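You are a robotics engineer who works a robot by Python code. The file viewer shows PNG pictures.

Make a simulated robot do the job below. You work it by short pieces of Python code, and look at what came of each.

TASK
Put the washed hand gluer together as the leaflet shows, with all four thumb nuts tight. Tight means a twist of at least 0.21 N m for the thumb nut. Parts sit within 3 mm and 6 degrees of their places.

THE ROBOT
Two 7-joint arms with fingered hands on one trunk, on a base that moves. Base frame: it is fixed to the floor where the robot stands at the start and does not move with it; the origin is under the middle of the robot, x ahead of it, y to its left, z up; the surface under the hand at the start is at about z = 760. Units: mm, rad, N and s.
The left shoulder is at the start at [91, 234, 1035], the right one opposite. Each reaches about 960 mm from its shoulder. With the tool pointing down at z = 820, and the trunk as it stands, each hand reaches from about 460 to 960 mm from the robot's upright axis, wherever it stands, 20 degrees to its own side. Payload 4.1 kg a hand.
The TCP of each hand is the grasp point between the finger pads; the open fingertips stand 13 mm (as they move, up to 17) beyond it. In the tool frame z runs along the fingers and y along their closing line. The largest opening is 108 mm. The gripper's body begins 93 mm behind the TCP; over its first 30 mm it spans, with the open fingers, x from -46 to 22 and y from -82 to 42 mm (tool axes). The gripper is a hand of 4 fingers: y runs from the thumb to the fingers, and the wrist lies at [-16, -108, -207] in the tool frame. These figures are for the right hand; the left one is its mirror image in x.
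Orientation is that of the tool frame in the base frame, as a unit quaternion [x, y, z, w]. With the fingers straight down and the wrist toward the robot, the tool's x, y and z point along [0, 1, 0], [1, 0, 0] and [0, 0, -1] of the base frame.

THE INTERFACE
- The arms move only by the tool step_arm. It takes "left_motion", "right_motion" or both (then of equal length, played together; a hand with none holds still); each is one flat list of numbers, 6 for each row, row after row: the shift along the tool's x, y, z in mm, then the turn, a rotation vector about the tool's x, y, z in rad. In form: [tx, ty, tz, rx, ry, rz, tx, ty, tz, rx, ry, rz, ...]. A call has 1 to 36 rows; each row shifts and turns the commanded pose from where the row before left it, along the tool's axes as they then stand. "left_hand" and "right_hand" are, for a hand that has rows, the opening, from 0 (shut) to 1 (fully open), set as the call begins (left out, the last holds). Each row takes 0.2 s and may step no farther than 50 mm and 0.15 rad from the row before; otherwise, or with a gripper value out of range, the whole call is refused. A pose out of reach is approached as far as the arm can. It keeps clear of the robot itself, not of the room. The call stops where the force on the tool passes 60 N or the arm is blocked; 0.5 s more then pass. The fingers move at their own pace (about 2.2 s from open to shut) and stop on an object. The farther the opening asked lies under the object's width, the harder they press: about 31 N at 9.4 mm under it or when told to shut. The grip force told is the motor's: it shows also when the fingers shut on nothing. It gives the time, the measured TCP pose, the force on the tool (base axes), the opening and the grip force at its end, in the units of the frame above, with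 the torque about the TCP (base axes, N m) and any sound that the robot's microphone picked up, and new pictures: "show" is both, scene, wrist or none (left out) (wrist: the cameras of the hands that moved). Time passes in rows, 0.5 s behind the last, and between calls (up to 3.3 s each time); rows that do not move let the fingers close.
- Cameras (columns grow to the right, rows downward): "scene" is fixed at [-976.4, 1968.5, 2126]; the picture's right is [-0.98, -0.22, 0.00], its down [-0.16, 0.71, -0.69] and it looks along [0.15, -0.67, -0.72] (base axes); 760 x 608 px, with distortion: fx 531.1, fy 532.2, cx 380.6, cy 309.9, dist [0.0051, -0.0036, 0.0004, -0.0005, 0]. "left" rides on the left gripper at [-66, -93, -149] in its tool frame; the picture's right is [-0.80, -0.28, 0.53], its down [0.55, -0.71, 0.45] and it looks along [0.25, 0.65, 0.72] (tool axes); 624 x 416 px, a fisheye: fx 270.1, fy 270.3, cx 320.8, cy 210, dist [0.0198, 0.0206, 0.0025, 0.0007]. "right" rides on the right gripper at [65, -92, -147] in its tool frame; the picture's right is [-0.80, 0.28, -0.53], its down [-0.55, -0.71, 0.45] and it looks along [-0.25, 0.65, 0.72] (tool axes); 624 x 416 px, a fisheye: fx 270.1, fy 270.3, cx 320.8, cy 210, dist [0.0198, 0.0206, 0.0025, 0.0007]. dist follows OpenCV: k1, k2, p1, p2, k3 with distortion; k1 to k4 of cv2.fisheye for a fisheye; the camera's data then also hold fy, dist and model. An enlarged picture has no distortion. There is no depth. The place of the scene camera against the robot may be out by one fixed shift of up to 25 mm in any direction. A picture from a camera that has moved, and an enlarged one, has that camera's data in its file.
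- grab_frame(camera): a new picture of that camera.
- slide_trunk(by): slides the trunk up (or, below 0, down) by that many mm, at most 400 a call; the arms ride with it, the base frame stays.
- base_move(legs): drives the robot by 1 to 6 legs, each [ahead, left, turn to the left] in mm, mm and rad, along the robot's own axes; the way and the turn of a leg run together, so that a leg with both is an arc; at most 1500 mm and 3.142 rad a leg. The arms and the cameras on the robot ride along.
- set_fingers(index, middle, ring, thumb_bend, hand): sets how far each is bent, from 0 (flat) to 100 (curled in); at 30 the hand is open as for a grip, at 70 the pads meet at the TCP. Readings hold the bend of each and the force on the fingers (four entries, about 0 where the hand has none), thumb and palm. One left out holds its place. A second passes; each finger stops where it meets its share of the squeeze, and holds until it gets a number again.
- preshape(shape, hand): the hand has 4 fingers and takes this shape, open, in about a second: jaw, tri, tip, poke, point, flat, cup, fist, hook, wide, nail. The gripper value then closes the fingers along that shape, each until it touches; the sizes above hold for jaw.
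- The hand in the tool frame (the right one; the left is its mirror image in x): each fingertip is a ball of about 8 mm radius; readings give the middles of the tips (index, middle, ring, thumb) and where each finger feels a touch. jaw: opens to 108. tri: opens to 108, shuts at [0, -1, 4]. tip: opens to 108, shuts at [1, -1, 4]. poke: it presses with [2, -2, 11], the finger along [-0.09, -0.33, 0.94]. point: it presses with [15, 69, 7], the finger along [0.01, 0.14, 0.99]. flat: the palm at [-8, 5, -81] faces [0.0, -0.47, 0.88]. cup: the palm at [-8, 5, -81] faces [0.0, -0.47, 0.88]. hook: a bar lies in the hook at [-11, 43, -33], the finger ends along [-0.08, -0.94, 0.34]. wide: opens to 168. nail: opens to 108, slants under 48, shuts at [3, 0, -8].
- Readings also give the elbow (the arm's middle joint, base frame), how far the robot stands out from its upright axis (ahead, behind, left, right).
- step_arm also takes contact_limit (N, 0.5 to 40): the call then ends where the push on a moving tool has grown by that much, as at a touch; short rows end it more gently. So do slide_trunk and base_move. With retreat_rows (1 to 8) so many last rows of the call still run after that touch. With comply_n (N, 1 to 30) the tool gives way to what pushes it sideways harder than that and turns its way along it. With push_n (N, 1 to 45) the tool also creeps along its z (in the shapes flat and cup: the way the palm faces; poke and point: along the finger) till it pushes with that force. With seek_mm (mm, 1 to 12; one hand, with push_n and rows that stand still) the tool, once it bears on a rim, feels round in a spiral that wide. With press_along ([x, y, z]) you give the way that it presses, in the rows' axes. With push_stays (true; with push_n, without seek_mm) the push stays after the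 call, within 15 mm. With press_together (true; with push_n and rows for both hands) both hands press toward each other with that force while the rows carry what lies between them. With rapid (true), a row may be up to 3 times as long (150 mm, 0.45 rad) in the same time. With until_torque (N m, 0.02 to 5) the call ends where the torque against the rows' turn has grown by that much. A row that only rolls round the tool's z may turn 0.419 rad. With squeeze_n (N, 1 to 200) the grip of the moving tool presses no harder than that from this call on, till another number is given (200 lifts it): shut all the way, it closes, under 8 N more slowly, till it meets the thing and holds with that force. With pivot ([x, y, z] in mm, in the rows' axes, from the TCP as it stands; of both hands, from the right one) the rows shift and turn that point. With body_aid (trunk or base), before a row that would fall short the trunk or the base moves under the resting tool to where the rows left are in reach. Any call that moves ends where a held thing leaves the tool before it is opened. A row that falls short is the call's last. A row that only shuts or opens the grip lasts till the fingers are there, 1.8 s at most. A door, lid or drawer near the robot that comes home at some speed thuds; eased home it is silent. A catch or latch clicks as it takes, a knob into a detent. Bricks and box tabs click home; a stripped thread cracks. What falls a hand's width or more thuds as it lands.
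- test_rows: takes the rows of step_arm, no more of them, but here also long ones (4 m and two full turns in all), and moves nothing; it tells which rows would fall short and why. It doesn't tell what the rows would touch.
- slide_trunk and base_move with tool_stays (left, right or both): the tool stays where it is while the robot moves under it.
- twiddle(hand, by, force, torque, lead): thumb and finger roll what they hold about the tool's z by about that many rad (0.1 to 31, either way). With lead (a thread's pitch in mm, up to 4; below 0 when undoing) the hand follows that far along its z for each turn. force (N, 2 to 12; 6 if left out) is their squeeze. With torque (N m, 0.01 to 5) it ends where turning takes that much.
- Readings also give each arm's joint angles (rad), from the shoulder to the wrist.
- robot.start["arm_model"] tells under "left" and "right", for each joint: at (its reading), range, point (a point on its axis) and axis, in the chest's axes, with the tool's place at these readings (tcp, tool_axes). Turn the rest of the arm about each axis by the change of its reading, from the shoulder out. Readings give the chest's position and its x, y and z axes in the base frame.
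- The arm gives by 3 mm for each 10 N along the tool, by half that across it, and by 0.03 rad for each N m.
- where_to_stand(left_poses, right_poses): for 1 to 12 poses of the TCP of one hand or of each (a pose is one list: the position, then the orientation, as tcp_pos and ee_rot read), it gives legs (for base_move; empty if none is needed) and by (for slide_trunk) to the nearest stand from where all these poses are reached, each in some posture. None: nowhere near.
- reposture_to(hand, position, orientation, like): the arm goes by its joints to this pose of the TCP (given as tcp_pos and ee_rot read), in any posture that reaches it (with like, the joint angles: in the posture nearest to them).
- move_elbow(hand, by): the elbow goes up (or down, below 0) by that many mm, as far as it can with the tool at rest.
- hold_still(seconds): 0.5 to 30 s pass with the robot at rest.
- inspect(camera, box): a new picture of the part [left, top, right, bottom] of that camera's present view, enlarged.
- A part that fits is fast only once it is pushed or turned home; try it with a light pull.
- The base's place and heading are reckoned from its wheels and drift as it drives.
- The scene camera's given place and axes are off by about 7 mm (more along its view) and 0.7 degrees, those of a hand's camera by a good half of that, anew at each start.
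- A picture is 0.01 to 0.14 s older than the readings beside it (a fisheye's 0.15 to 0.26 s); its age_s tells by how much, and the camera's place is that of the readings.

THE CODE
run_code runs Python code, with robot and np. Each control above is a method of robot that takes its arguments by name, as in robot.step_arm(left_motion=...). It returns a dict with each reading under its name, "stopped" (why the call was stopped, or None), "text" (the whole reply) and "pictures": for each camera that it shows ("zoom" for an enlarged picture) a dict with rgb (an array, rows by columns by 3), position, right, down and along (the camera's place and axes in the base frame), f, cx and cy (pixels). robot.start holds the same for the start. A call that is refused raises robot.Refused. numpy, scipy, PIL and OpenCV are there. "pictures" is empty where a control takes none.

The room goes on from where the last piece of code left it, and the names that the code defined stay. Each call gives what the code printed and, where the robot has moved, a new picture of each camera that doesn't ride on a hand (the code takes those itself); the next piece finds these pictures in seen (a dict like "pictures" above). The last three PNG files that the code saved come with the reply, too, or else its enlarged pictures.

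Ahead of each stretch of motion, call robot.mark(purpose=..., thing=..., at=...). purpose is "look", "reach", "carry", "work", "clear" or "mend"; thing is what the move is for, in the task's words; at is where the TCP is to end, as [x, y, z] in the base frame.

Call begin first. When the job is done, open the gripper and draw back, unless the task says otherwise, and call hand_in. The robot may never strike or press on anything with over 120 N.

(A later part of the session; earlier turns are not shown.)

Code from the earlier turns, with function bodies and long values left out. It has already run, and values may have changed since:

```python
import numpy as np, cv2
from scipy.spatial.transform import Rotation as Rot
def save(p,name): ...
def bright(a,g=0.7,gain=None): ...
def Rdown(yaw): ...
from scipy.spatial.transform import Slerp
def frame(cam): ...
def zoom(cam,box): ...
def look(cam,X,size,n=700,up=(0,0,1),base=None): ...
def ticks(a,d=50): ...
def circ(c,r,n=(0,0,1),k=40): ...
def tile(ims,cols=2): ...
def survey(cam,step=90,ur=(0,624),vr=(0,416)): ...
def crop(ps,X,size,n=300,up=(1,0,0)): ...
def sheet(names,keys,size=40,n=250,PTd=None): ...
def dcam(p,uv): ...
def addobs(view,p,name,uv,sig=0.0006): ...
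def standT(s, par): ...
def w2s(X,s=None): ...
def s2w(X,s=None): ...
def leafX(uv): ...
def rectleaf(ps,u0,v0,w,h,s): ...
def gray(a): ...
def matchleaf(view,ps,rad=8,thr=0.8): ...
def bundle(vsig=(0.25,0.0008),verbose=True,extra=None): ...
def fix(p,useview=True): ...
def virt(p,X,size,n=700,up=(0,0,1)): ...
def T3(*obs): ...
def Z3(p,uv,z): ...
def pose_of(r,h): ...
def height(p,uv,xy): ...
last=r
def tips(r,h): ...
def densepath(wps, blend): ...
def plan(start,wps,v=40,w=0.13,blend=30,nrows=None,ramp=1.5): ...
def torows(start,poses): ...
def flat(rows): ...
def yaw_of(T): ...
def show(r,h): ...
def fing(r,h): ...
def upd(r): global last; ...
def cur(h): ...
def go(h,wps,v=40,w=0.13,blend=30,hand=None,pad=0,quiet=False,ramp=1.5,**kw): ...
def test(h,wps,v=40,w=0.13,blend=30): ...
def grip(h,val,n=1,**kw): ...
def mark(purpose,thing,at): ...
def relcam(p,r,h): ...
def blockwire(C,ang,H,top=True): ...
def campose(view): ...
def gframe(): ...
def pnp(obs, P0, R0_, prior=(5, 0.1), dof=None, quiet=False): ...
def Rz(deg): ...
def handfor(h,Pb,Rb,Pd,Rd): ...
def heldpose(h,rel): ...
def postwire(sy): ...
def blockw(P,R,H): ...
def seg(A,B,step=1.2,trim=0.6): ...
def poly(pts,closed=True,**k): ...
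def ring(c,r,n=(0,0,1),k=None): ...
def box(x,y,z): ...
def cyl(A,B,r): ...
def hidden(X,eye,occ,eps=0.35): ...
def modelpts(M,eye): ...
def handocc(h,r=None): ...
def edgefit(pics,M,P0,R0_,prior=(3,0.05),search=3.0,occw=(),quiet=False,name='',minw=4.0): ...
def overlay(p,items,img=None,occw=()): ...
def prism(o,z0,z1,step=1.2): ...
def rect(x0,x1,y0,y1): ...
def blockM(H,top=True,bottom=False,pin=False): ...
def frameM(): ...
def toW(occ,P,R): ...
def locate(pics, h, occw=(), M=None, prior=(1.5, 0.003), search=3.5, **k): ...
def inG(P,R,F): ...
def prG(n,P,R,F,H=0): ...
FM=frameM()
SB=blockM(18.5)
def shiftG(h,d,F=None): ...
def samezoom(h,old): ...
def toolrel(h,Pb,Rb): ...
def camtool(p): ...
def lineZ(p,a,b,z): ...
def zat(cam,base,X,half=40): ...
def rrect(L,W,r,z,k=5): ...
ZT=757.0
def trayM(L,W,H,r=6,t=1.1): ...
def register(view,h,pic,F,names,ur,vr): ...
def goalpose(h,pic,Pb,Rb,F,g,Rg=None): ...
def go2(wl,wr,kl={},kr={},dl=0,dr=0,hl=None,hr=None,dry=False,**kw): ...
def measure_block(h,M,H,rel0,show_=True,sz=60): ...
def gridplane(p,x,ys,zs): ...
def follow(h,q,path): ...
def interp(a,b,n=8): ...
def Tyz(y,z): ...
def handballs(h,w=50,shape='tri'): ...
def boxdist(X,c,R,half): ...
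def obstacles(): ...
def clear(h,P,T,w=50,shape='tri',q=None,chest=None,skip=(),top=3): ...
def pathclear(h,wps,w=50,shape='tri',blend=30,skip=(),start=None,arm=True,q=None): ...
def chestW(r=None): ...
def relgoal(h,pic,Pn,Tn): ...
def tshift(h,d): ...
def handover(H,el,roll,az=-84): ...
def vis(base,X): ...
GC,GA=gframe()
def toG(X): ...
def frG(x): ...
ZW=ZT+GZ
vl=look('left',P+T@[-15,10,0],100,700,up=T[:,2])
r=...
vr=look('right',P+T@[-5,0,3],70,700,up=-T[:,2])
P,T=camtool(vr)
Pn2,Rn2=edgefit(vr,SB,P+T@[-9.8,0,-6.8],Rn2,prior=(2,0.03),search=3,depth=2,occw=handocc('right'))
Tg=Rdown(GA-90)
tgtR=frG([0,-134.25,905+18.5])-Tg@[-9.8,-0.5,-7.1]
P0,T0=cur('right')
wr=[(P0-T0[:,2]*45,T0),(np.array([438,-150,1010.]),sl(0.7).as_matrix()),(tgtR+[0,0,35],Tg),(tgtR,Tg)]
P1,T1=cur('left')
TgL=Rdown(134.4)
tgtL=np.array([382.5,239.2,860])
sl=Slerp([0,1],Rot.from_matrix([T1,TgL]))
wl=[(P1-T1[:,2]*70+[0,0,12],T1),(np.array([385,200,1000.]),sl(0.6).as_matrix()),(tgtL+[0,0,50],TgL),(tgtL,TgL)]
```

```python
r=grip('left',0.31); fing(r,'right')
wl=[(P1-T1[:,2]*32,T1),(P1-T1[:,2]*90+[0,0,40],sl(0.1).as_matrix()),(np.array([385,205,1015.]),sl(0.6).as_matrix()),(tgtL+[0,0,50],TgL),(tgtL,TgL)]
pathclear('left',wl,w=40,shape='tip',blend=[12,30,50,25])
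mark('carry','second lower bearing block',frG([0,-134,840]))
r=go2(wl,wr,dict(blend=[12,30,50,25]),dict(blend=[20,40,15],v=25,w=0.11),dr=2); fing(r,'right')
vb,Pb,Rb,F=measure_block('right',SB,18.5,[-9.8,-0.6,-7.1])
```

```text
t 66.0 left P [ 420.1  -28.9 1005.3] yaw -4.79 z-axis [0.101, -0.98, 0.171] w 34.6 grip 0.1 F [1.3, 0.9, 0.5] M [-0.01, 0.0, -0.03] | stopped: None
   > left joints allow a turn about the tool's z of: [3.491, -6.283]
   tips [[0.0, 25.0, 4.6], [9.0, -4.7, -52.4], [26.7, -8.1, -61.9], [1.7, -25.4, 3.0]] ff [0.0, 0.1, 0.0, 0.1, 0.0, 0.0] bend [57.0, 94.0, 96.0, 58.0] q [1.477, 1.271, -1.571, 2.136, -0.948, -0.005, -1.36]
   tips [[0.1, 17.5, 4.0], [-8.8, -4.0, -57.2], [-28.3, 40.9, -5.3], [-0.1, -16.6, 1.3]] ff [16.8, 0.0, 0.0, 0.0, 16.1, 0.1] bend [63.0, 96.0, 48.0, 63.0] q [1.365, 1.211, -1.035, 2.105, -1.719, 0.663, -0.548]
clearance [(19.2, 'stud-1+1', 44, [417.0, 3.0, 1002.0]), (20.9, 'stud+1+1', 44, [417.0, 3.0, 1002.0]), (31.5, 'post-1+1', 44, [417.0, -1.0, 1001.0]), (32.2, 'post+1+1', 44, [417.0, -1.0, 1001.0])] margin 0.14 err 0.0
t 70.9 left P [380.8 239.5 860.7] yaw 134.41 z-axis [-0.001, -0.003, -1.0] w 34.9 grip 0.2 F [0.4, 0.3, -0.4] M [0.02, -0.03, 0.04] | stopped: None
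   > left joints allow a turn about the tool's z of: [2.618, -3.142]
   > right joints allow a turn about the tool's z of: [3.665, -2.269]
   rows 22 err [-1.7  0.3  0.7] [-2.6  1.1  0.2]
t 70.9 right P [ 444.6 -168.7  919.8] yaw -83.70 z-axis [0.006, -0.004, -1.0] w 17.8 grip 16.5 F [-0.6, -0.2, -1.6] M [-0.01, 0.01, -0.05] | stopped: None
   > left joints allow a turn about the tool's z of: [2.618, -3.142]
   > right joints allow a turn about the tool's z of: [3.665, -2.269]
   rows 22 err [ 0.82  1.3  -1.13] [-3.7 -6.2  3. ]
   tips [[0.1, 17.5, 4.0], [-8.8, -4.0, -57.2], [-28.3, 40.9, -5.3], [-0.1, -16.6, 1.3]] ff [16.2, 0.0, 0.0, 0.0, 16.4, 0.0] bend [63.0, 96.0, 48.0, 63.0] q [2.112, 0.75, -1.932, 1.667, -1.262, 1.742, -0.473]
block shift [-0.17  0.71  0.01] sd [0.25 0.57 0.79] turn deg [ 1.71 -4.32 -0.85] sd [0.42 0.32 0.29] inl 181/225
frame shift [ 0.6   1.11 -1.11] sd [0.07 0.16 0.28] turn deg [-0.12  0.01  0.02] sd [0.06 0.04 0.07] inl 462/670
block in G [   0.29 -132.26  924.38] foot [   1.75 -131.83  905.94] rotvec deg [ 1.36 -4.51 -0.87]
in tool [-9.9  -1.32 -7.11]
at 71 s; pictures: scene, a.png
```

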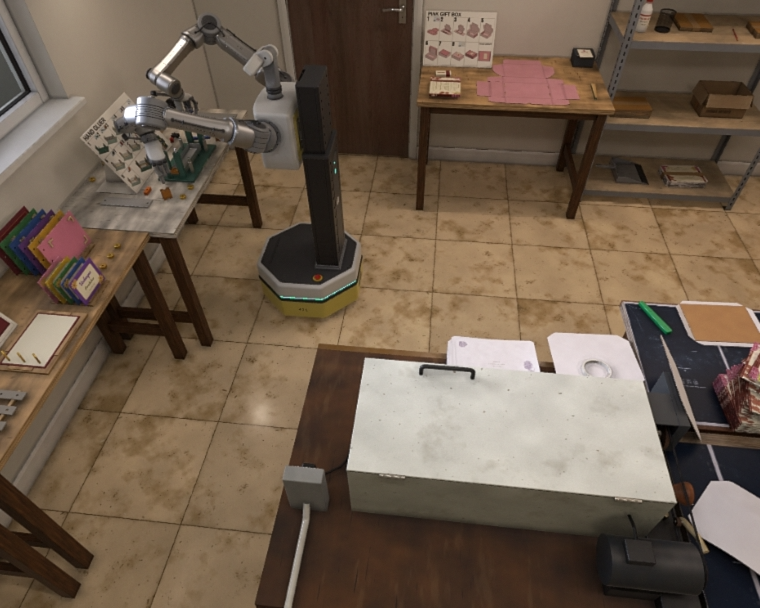

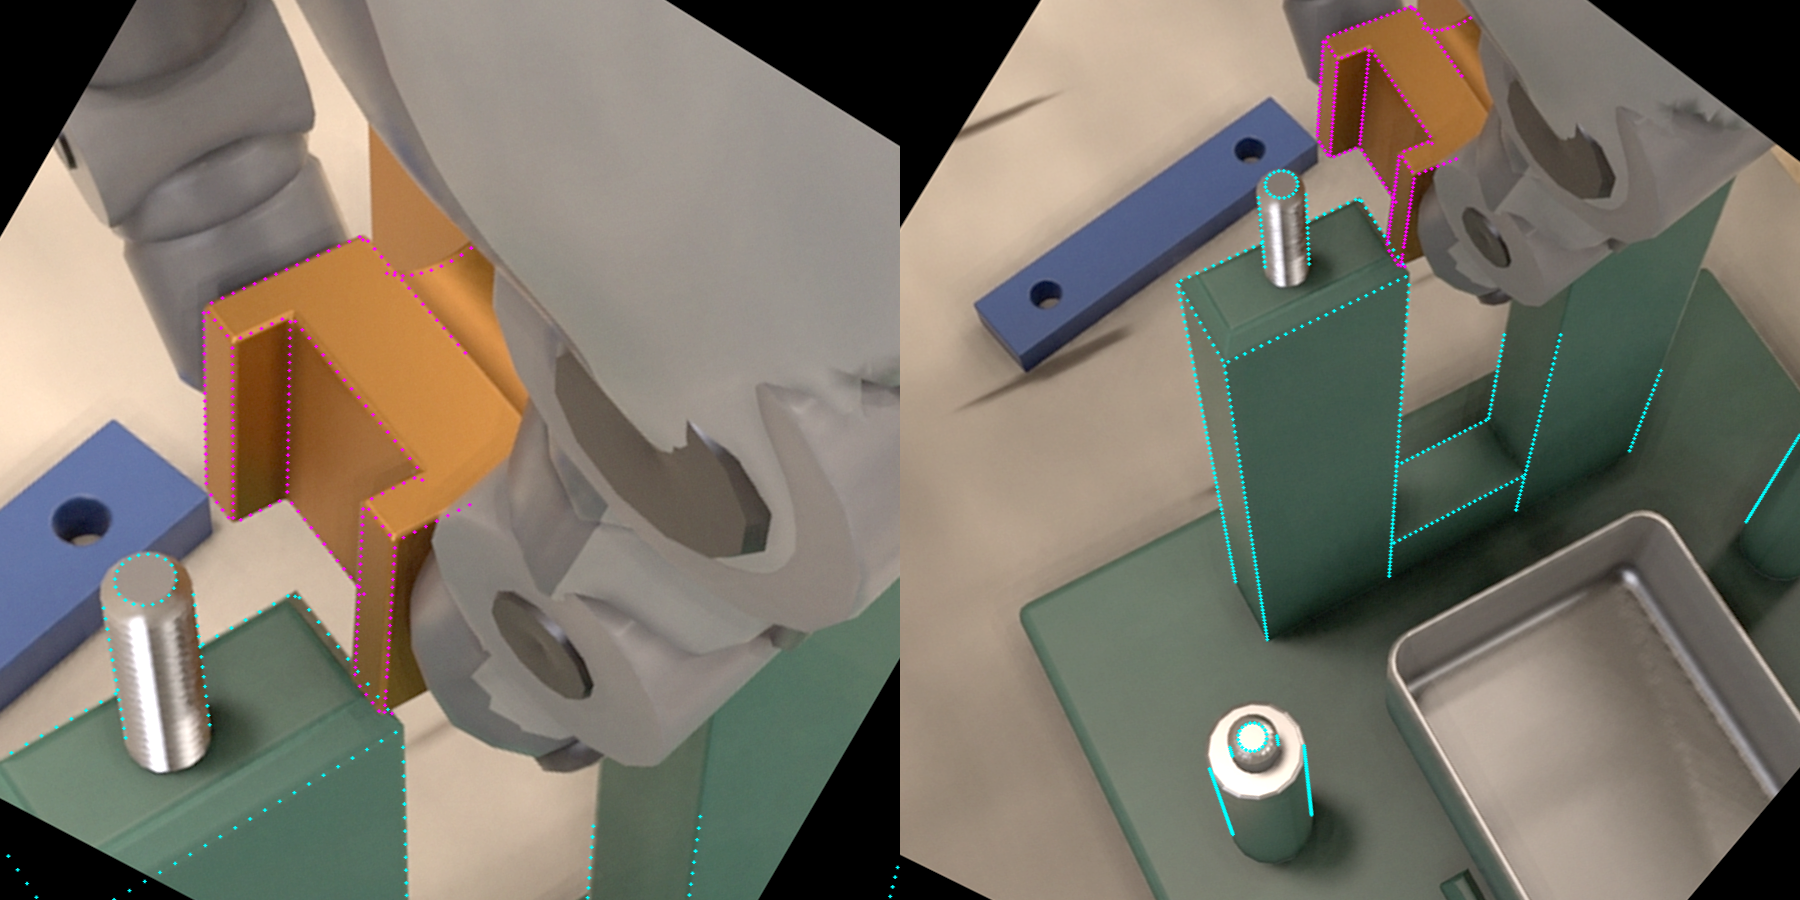

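```python
Ry=lambda d: Rot.from_euler('y',d,degrees=True).as_matrix()
Rx=lambda d: Rot.from_euler('x',d,degrees=True).as_matrix()
r=go('right',[goalpose('right',vb,Pb,Rb,F,[0,-134.25,897+18.5],Ry(0.7))],v=8,w=0.05)
vb,Pb,Rb,F=measure_block('right',SB,18.5,[-9.9,-1.0,-7.1])
```

```text
t 72.0 right P [ 443.1 -170.2  911.5] yaw -83.05 z-axis [-0.082, -0.035, -0.996] w 17.8 grip 16.9 F [0.2, 0.9, 0.9] M [0.03, -0.03, 0.02] | stopped: None
   > right joints allow a turn about the tool's z of: [3.84, -2.269]
   rows 4 err [-0.79  0.63  1.42] [ 2.1  0.6 -5.2]
block shift [0.13 0.42 0.18] sd [0.32 0.6  0.77] turn deg [ 0.38  0.86 -0.63] sd [0.39 0.32 0.32] inl 178/218
frame shift [ 0.12  0.62 -0.64] sd [0.08 0.17 0.26] turn deg [-0.3   0.67  0.05] sd [0.06 0.04 0.06] inl 466/684
block in G [  -0.64 -133.25  915.8 ] foot [  -0.67 -133.03  897.3 ] rotvec deg [ 0.7   0.12 -0.67]
in tool [-9.74 -1.4  -7.31]
at 72 s; pictures: scene, a.png
```

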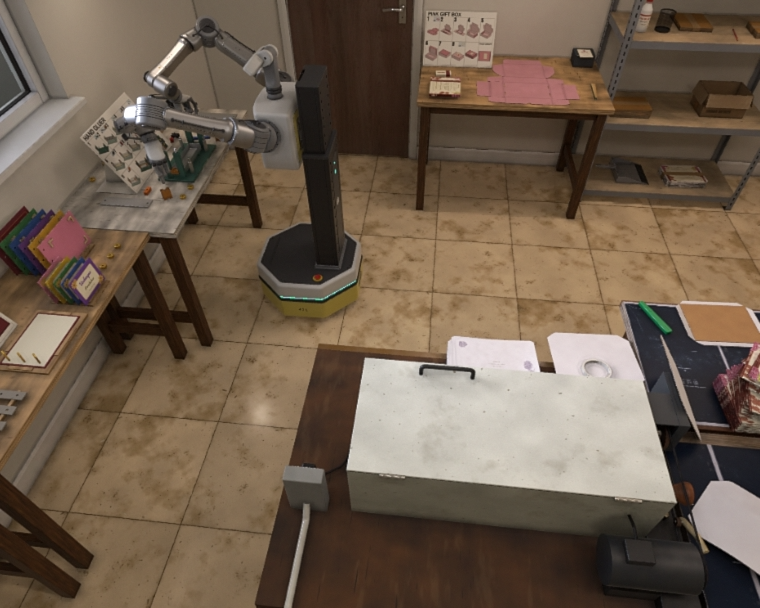

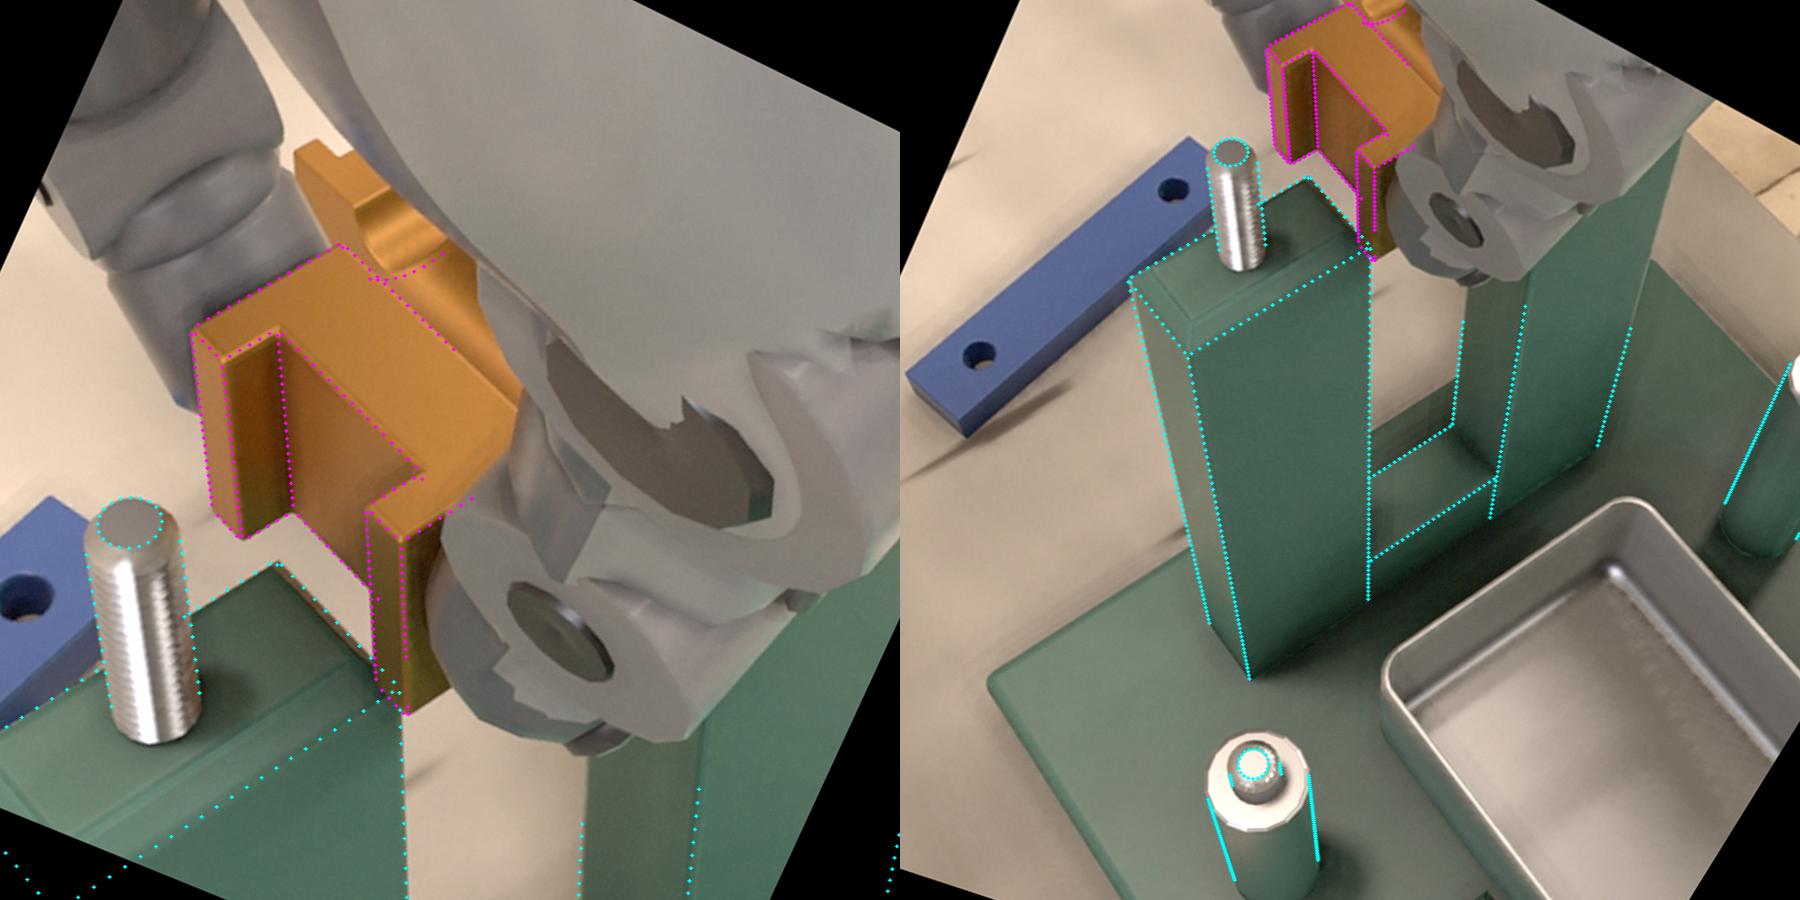

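```python
g1=goalpose('right',vb,Pb,Rb,F,[0,-134.1,895.5+18.5]); g2=goalpose('right',vb,Pb,Rb,F,[0,-134.1,872+18.5]); g3=goalpose('right',vb,Pb,Rb,F,[0,-134.1,826+18.5])
piv=g3[0]+g3[1]@[0,0,3]; D=Rz(GA)@Ry(-3)@Rz(GA).T
print(g3[1][:,2],(D@g3[1])[:,2])
g3=(piv+D@(g3[0]-piv),D@g3[1])
r=go('right',[g1,g2,g3],v=5,blend=[0.5,5],contact_limit=6); fing(r,'right')
vw=look('right',cur('right')[0]+[0,0,10],130,900); save(bright(vw),'a.png')
```

```text
[-0.08 -0.05 -1.  ] [-0.03 -0.04 -1.  ]
t 73.7 right P [ 443.7 -171.1  898.3] yaw -81.99 z-axis [-0.081, -0.048, -0.996] w 17.8 grip 16.8 F [1.6, 3.1, 0.7] M [0.01, 0.02, 0.01] | stopped: stopped in row 6 (right hand): the force on the tool changed by as much as was asked; the commanded pose now lies on the row's line, as far along as the tool got
   > right joints allow a turn about the tool's z of: [3.84, -2.269]
   > stopped in row 6 (right hand): the force on the tool changed by as much as was asked; the commanded pose now lies on the row's line, as far along as the tool got
   rows 16 err [ 0.78  0.31 58.05] [-5.2 54.9  6.6]
   tips [[0.1, 16.2, 4.3], [-8.8, -4.0, -57.2], [-28.3, 40.9, -5.3], [-0.7, -17.2, 3.1]] ff [15.0, 0.0, 0.0, 0.1, 18.1, 0.0] bend [64.0, 97.0, 48.0, 63.0] q [2.077, 0.712, -1.96, 1.623, -1.248, 1.758, -0.552]
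at 74 s; pictures: scene, a.png
```

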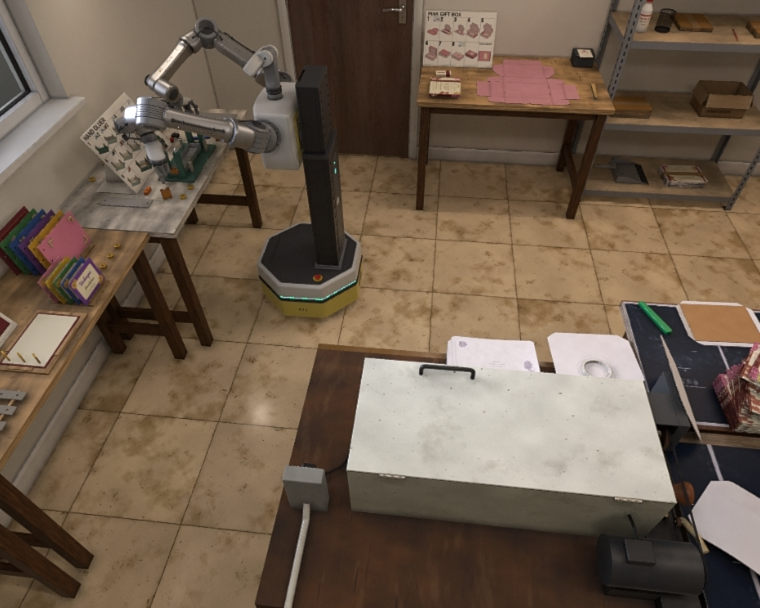

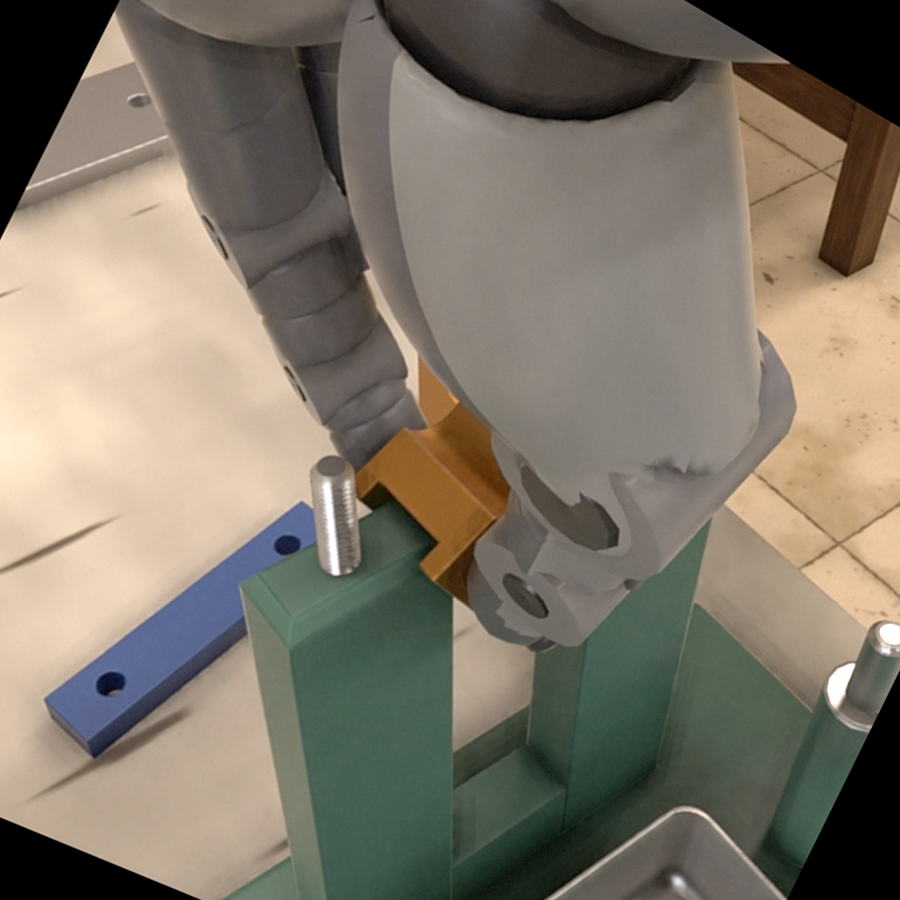

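```python
P,T=cur('right'); vb=look('right',P+T@[-5,0,3],60,900)
s=zoom('scene',[170,105,215,145]); 
wl_=look('left',P+T@[-5,0,3],70,900)
save(tile([ticks(bright(vb)),ticks(bright(wl_))]),'a.png'); save(bright(s),'b.png')
```

```text
at 74 s; pictures: a.png, b.png
```

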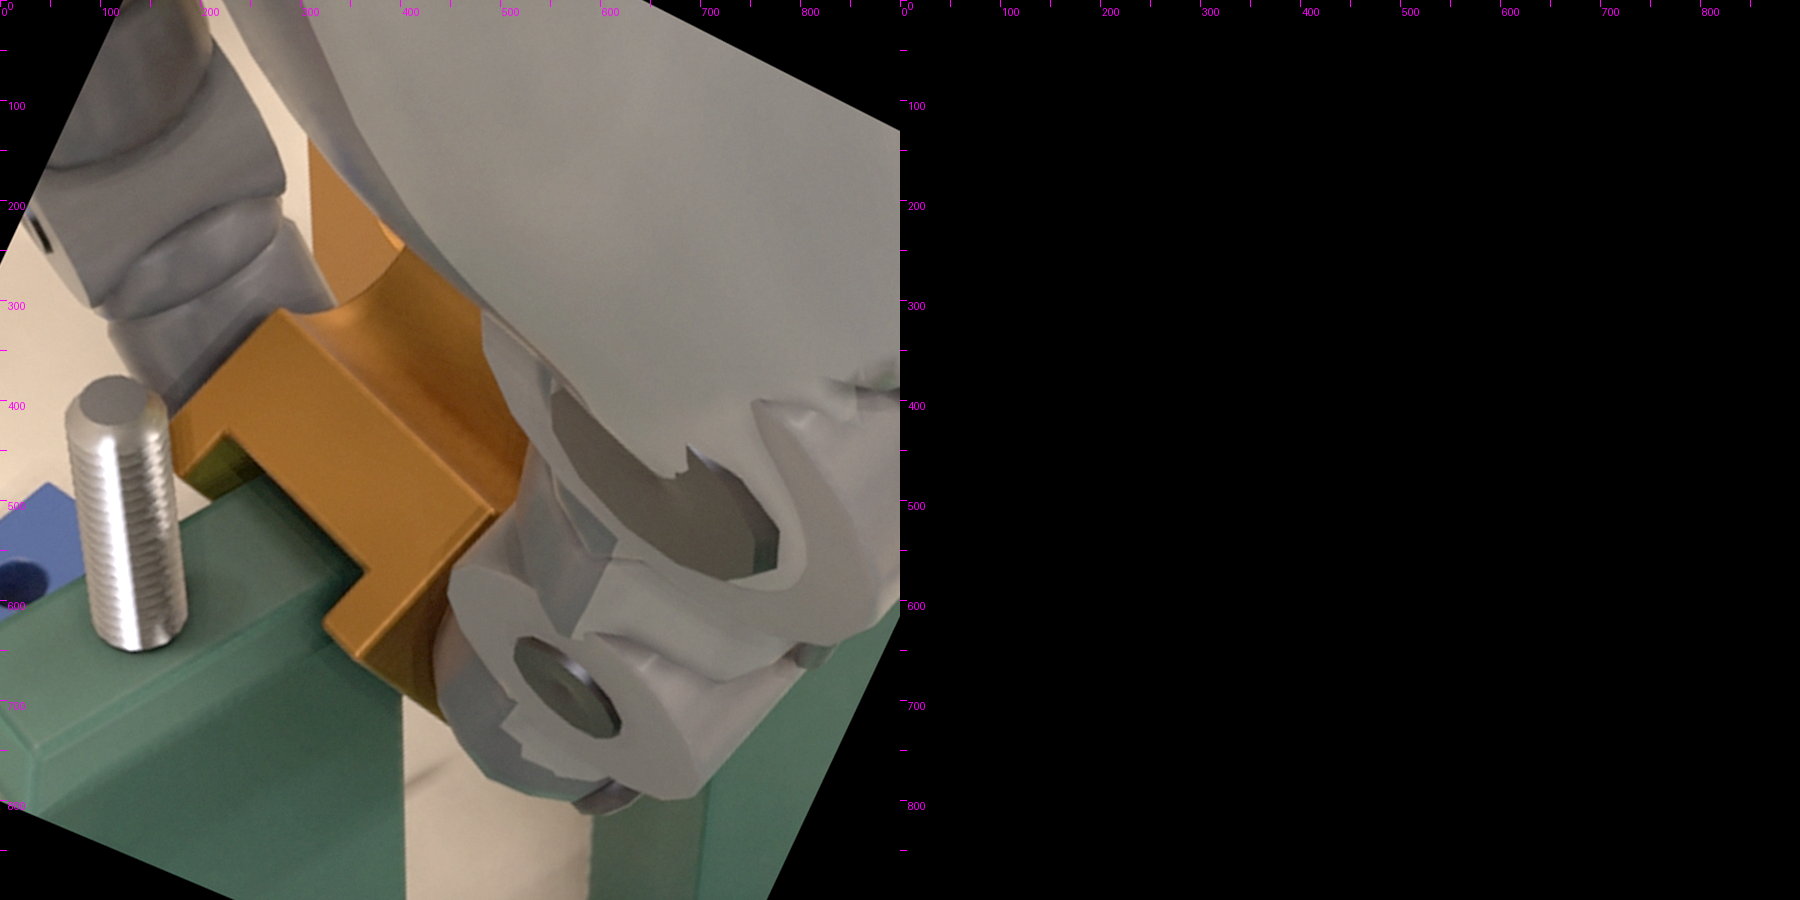

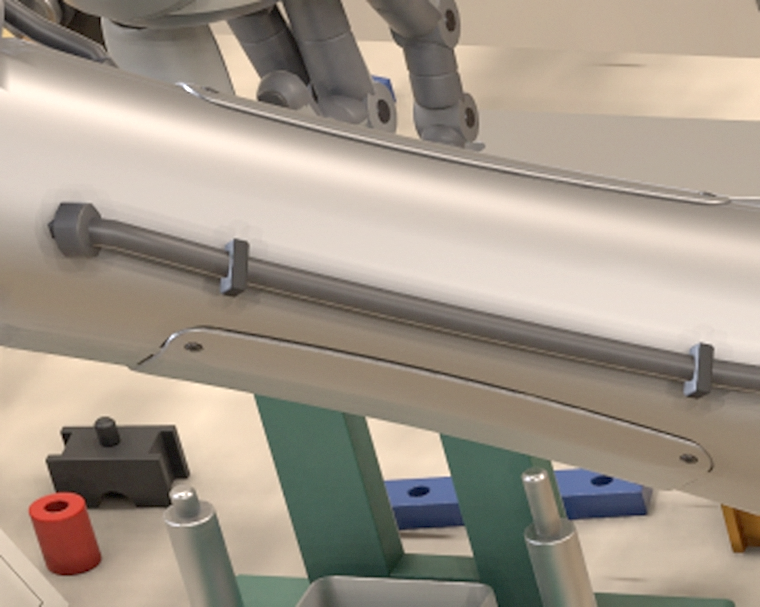

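```python
P,T=camtool(vb)
ob=[((18.6,-7.6,0),(181,475)),((14.3,-7.6,0),(226,431)),((14.3,7.6,0),(369,573)),((18.6,7.6,0),(323,623)),((18.6,11.1,0),(355,657)),((6.55,11.1,0),(496,511)),((6.55,-11.1,0),(280,309)),((-6.55,-11.1,0),(405,246))]
Pb,Rb=pnp([(vb,m,uv) for m,uv in ob],P+T@[-7,0,-10],Rz(GA)@Ry(25),prior=(3,0.3))
Pb,Rb=edgefit(vb,SB,Pb,Rb,prior=(1,0.03),search=0,occw=handocc('right')[3:])
vw=look('right',P+T@[15,-10,65],140,900)
F=locate([vw,vb],'right',occw=[cyl(Pb-Rb[:,0]*18-Rb[:,2]*8,Pb+Rb[:,0]*18-Rb[:,2]*8,13)])
prG('block',Pb,Rb,F,18.5); print('in tool',T.T@(Pb-P)); p,Rr=inG(Pb,Rb,F)
for m in [(-14.3,0,-18.5),(-18.6,7.6,-18.5),(-18.6,-7.6,-18.5),(14.3,0,-18.5),(14.3,0,0),(18.6,7.6,-18.5),(18.6,-7.6,-18.5)]: print(m,p+Rr@m)
print('tips in block',[Rb.T@(P+T@np.array(t)-Pb) for t in (last['right_fingertips'][0],last['right_fingertips'][3])])
save(tile([overlay(q,[(FM,)+F,(SB,Pb,Rb)]) for q in (vb,vw)]),'a.png')
```

```text
pnp P [ 438.95 -170.66  907.99] sd [0.76 1.35 1.95] yaw 7.79 up [0.443, 0.05, 0.895] sd deg [1.41 2.1  0.63] res [0.21 0.05 0.13 0.1  0.11 0.3  0.35 4.84]
 shift [ 0.22 -0.15  0.23] sd [0.28 0.5  0.68] turn deg [-0.57  0.19  0.88] sd [0.64 0.43 0.38] inl 125/266
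frame shift [0.45 0.31 0.06] sd [0.08 0.17 0.25] turn deg [-0.23  0.02  0.08] sd [0.06 0.04 0.07] inl 425/630
block in G [   4.64 -135.36  903.62] foot [  -3.66 -135.62  887.09] rotvec deg [-0.29 26.68  2.2 ]
in tool [-5.45  0.2  -9.49]
(-14.3, 0, -18.5) [ -16.43 -136.13  893.51]
(-18.6, 7.6, -18.5) [ -20.56 -128.69  895.47]
(-18.6, -7.6, -18.5) [ -19.98 -143.88  895.41]
(14.3, 0, -18.5) [   9.11 -135.1   880.67]
(14.3, 0, 0) [  17.41 -134.85  897.21]
(18.6, 7.6, -18.5) [  12.66 -127.35  878.77]
(18.6, -7.6, -18.5) [  13.24 -142.54  878.71]
tips in block [array([  9.86, -16.56, -10.29]), array([  9.51,  16.87, -10.43])]
at 74 s; pictures: a.png
```

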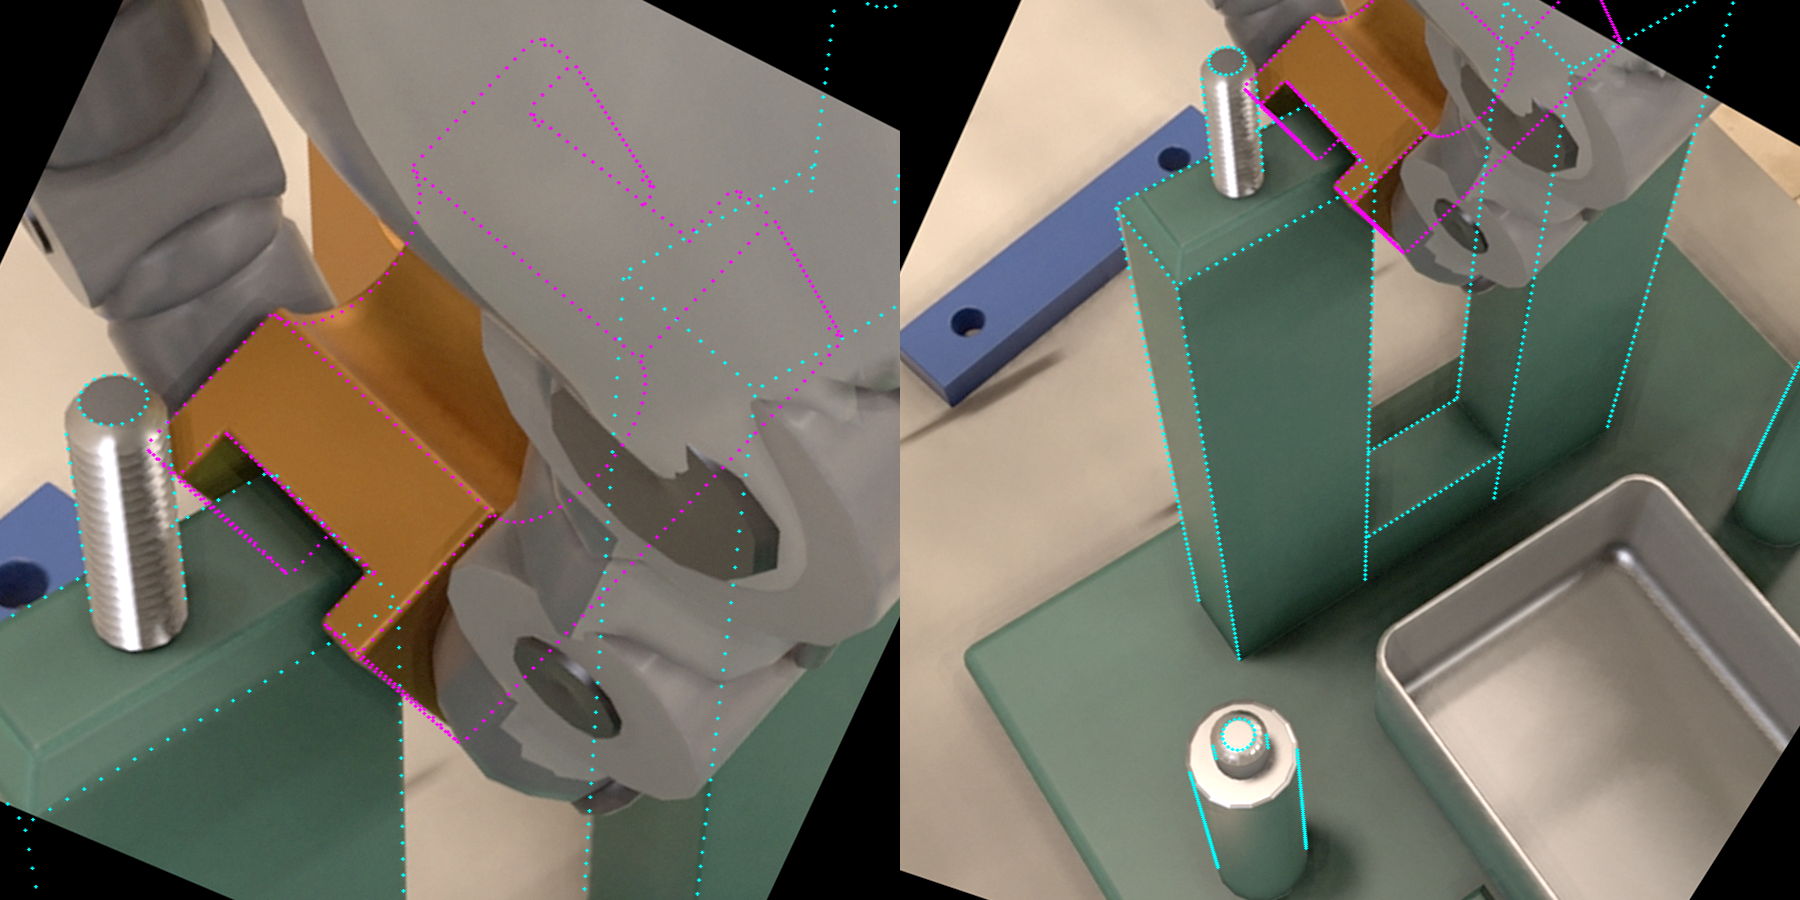

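```python
SP=np.array([-1,-325,0.]); 
g=goalpose('right',vb,Pb,Rb,F,[-5,-325,ZT+18.5+9],Ry(3))
P0,T0=cur('right')
wps=[(P0+[0,0,45],T0),(np.r_[g[0][:2]+[0,15],940],g[1]),g]
pathclear('right',wps,w=22,shape='tri',blend=[15,45],skip=('post+1-1','post-1-1'))
mark('mend','second lower bearing block',g[0])
r=go('right',wps,v=28,blend=[15,45],ramp=2.5); fing(r,'right')
P,T=cur('right'); vb=look('right',P+T@[-5,0,3],60,900); P,T=camtool(vb)
best=[]
for a in (-9,-3,3):
    print(a,end=' '); R_=Rz(GA)@Ry(a); Pb,Rb=edgefit(vb,SB,P+T@[0,0,3.7]-R_@[9.7,0,-10.3],R_,prior=(1.5,0.06),search=2,occw=handocc('right')[3:]); best.append((Pb,Rb))
save(overlay(vb,[(SB,)+b for b in best]),'a.png')
```

```text
clearance [(5.1, 'table', 10, [459.0, -361.0, 782.0]), (8.9, 'stud-1-1', 27, [444.0, -171.0, 898.0]), (10.8, 'stud+1-1', 0, [444.0, -171.0, 902.0]), (61.5, 'pin+1-1', 32, [444.0, -171.0, 898.0])] margin 0.24 err 0.0
t 77.2 right P [ 457.2 -362.2  782.1] yaw -85.33 z-axis [0.324, -0.006, -0.946] w 17.8 grip 15.7 F [0.6, 0.3, -1.3] M [-0.03, 0.0, 0.01] | stopped: None
   > right joints allow a turn about the tool's z of: [5.236, -1.396]
   rows 16 err [-1.5  -1.4  -0.33] [-0.6 -1.5 -5.9]
   tips [[0.1, 16.2, 4.3], [-8.8, -4.0, -57.2], [-28.3, 40.9, -5.3], [-0.7, -17.2, 3.1]] ff [16.1, 0.0, 0.1, 0.0, 16.1, 0.0] bend [64.0, 97.0, 48.0, 63.0] q [1.941, 1.059, -2.185, 2.063, -1.868, 1.45, -0.087]
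-9  shift [0.56 1.03 1.41] sd [0.06 0.59 0.91] turn deg [-0.06  6.7  -0.81] sd [0.58 0.31 0.24] inl 166/230
-3  shift [-0.41  1.35  0.96] sd [0.06 0.54 0.84] turn deg [ 0.75  0.78 -0.83] sd [0.47 0.3  0.23] inl 164/229
3  shift [-1.49  1.54  0.45] sd [0.06 0.54 0.84] turn deg [ 1.34 -5.04 -0.89] sd [0.46 0.31 0.23] inl 168/229
at 77 s; pictures: scene, a.png
```

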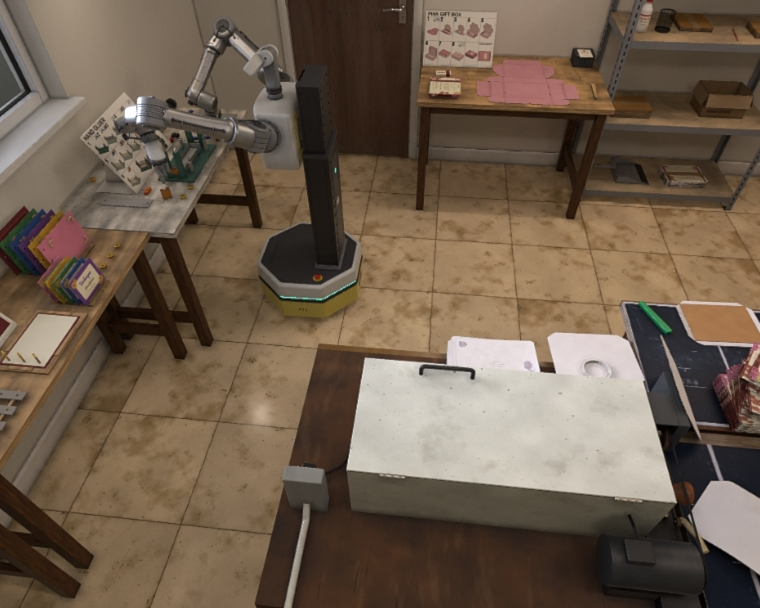

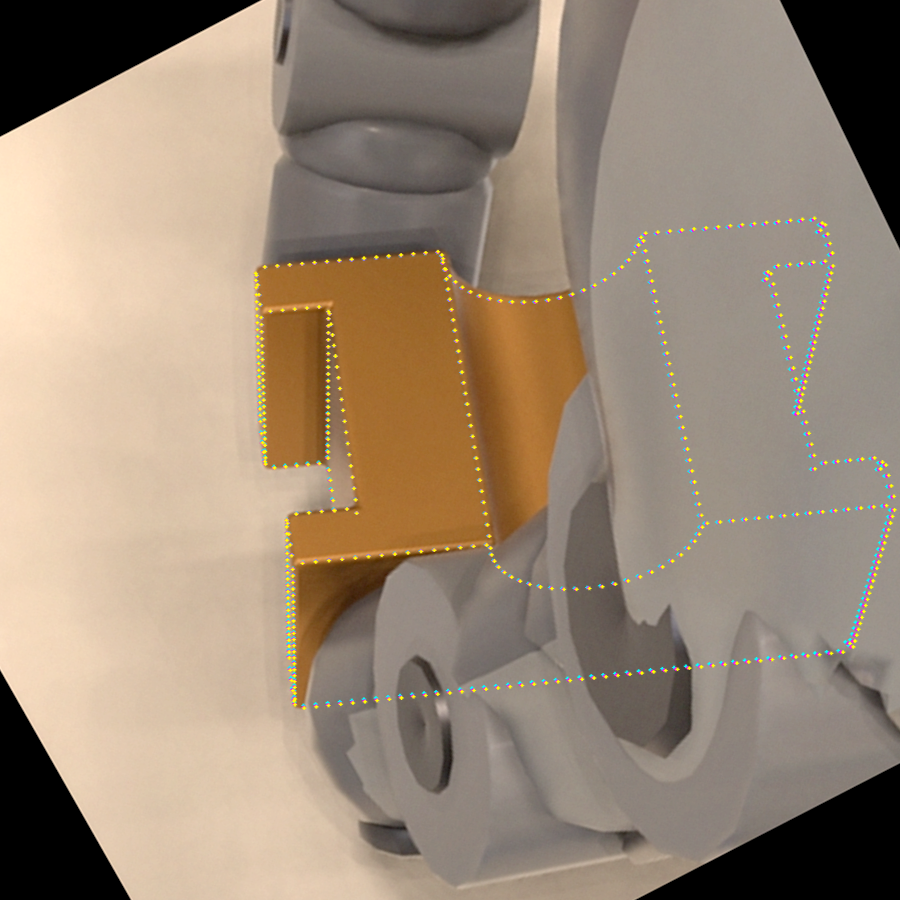

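```python
r=go('right',[shiftG('right',[0,0,-12])],v=2.5,contact_limit=2.5); fing(r,'right')
```

```text
t 78.9 right P [ 457.6 -361.5  774.3] yaw -85.21 z-axis [0.322, -0.005, -0.947] w 17.8 grip 16.9 F [-0.4, 0.5, -0.6] M [0.02, -0.02, 0.01] | stopped: stopped in row 6 (right hand): the force on the tool changed by as much as was asked; the commanded pose now lies on the row's line, as far along as the tool got
   > right joints allow a turn about the tool's z of: [5.411, -1.396]
   > stopped in row 6 (right hand): the force on the tool changed by as much as was asked; the commanded pose now lies on the row's line, as far along as the tool got
   rows 7 err [0.4 0.7 4.2] [-0.4  2.   2. ]
   tips [[0.1, 16.2, 4.3], [-8.8, -4.0, -57.2], [-28.3, 40.9, -5.3], [-0.7, -17.2, 3.1]] ff [16.3, 0.1, 0.0, 0.0, 17.3, 0.0] bend [64.0, 97.0, 48.0, 63.0] q [1.922, 1.051, -2.185, 2.056, -1.88, 1.443, -0.077]
at 79 s; pictures: scene
```

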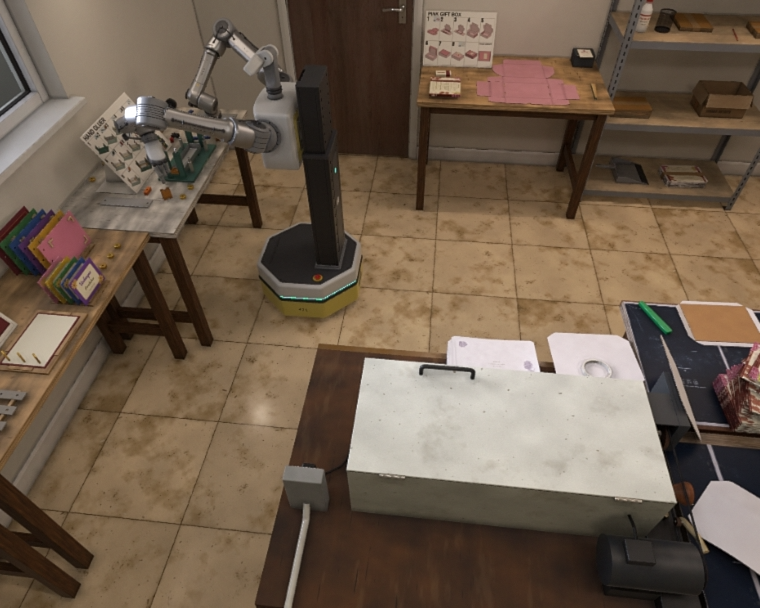

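```python
r=upd(robot.set_fingers(index=48,thumb_bend=48,hand='right')); fing(r,'right')
if r['right_width']<30: r=upd(robot.set_fingers(index=48,thumb_bend=48,hand='right')); fing(r,'right')
P,T=cur('right'); vb=look('right',P+T@[-5,0,3],70,800); P,T=camtool(vb)
Pb,Rb=edgefit(vb,SB,np.r_[(P+T@[0,0,3.7]-Rz(GA)@[9.7,0,0])[:2],ZW+18.5],Rz(GA),prior=(1.5,0.02),search=3,occw=handocc('right')[3:]); print(Pb)
save(overlay(vb,[(SB,Pb,Rb)]),'a.png')
```

```text
tips [[-2.1, 37.1, 3.6], [-8.8, -4.0, -57.2], [-28.0, 50.2, -0.7], [-4.1, -42.4, 1.7]] ff [0.0, 0.0, 2.5, 0.0, 0.3, 0.0] bend [49.0, 97.0, 40.0, 48.0] q [1.923, 1.052, -2.183, 2.056, -1.876, 1.445, -0.08]
 shift [-0.54  1.97  1.38] sd [0.06 0.53 0.85] turn deg [0.17 0.16 0.37] sd [0.53 0.28 0.21] inl 183/241
[ 448.   -359.5   781.41]
at 80 s; pictures: scene, a.png
```

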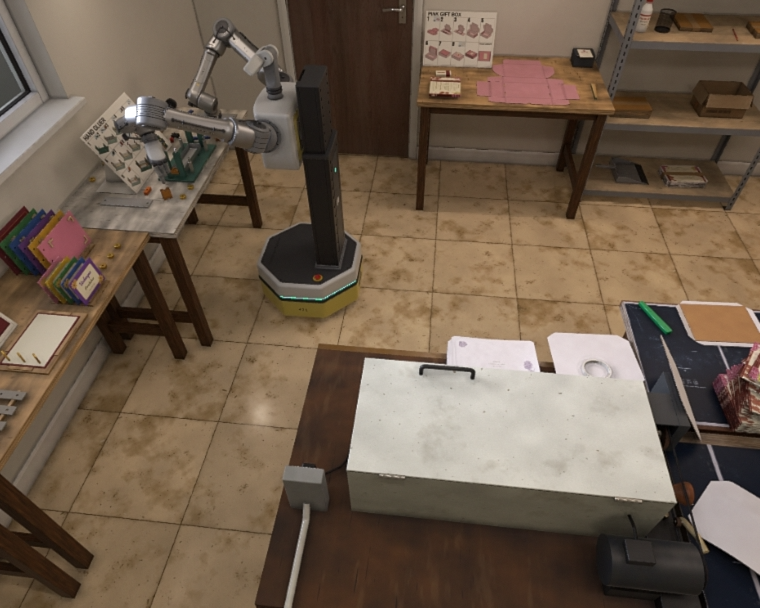

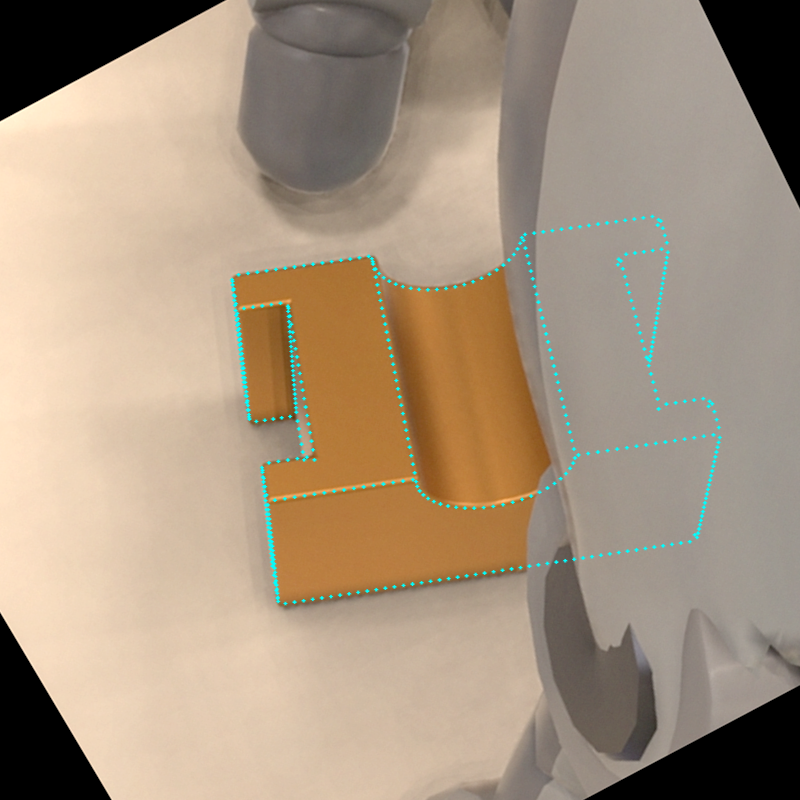

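```python
def pitched(T,deg):
    # tool y rises by deg (the thumb goes lower)
    return T@Rot.from_euler('x',-deg,degrees=True).as_matrix()
ab=np.degrees(np.arctan2(Rb[1,0],Rb[0,0])); Tg=pitched(Rdown(ab-90),2.0); print(Tg[:,1])
Pb0=Pb+[0,-0.8,-1.0]
g=relgoal('right',vb,Pb0+Tg@[2.0,0,-16],Tg)
P0,T0=cur('right')
r=go('right',[(P0+[0,0,12],T0),g],v=15,w=0.1,blend=6)
r=upd(robot.preshape(shape='jaw',hand='right')); fing(r,'right')
P,T=cur('right'); vb=look('right',Pb0-[0,0,8],70,800); P,T=camtool(vb)
Pb,Rb=edgefit(vb,SB,Pb0,Rb,prior=(1.5,0.01),search=4,depth=1,occw=handocc('right')[3:]); print(Pb,T.T@(Pb-P))
save(overlay(vb,[(SB,Pb,Rb)]),'a.png')
```

```text
[ 0.11 -0.99  0.03]
t 81.1 right P [ 458.2 -362.8  776.4] yaw -85.07 z-axis [0.316, -0.003, -0.949] w 62.7 grip 0.1 F [-0.1, -0.5, 0.4] M [0.0, 0.03, 0.03] | stopped: stopped in row 3 (right hand): the held thing left the tool; the commanded pose is now the measured one
   > right joints allow a turn about the tool's z of: [5.236, -1.396]
   > stopped in row 3 (right hand): the held thing left the tool; the commanded pose is now the measured one
   rows 6 err [  7.77  -2.49 -19.3 ] [  33.8 -318.3  -15.3]
   tips [[7.6, 59.2, 4.9], [-10.4, 54.2, 4.4], [-26.9, 62.5, -0.6], [-6.6, -58.6, 2.1]] ff [0.1, 0.1, 0.0, 0.1, 0.0, 0.0] bend [31.0, 36.0, 30.0, 33.0] q [1.929, 1.059, -2.182, 2.058, -1.869, 1.449, -0.093]
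 shift [-2.07 -0.77  1.43] sd [0.06 0.51 0.83] turn deg [ 0.31 -0.05 -2.25] sd [0.42 0.26 0.21] inl 181/221
[ 445.93 -361.07  781.84] [-7.82 -1.51 -5.43]
at 82 s; pictures: scene, a.png
```

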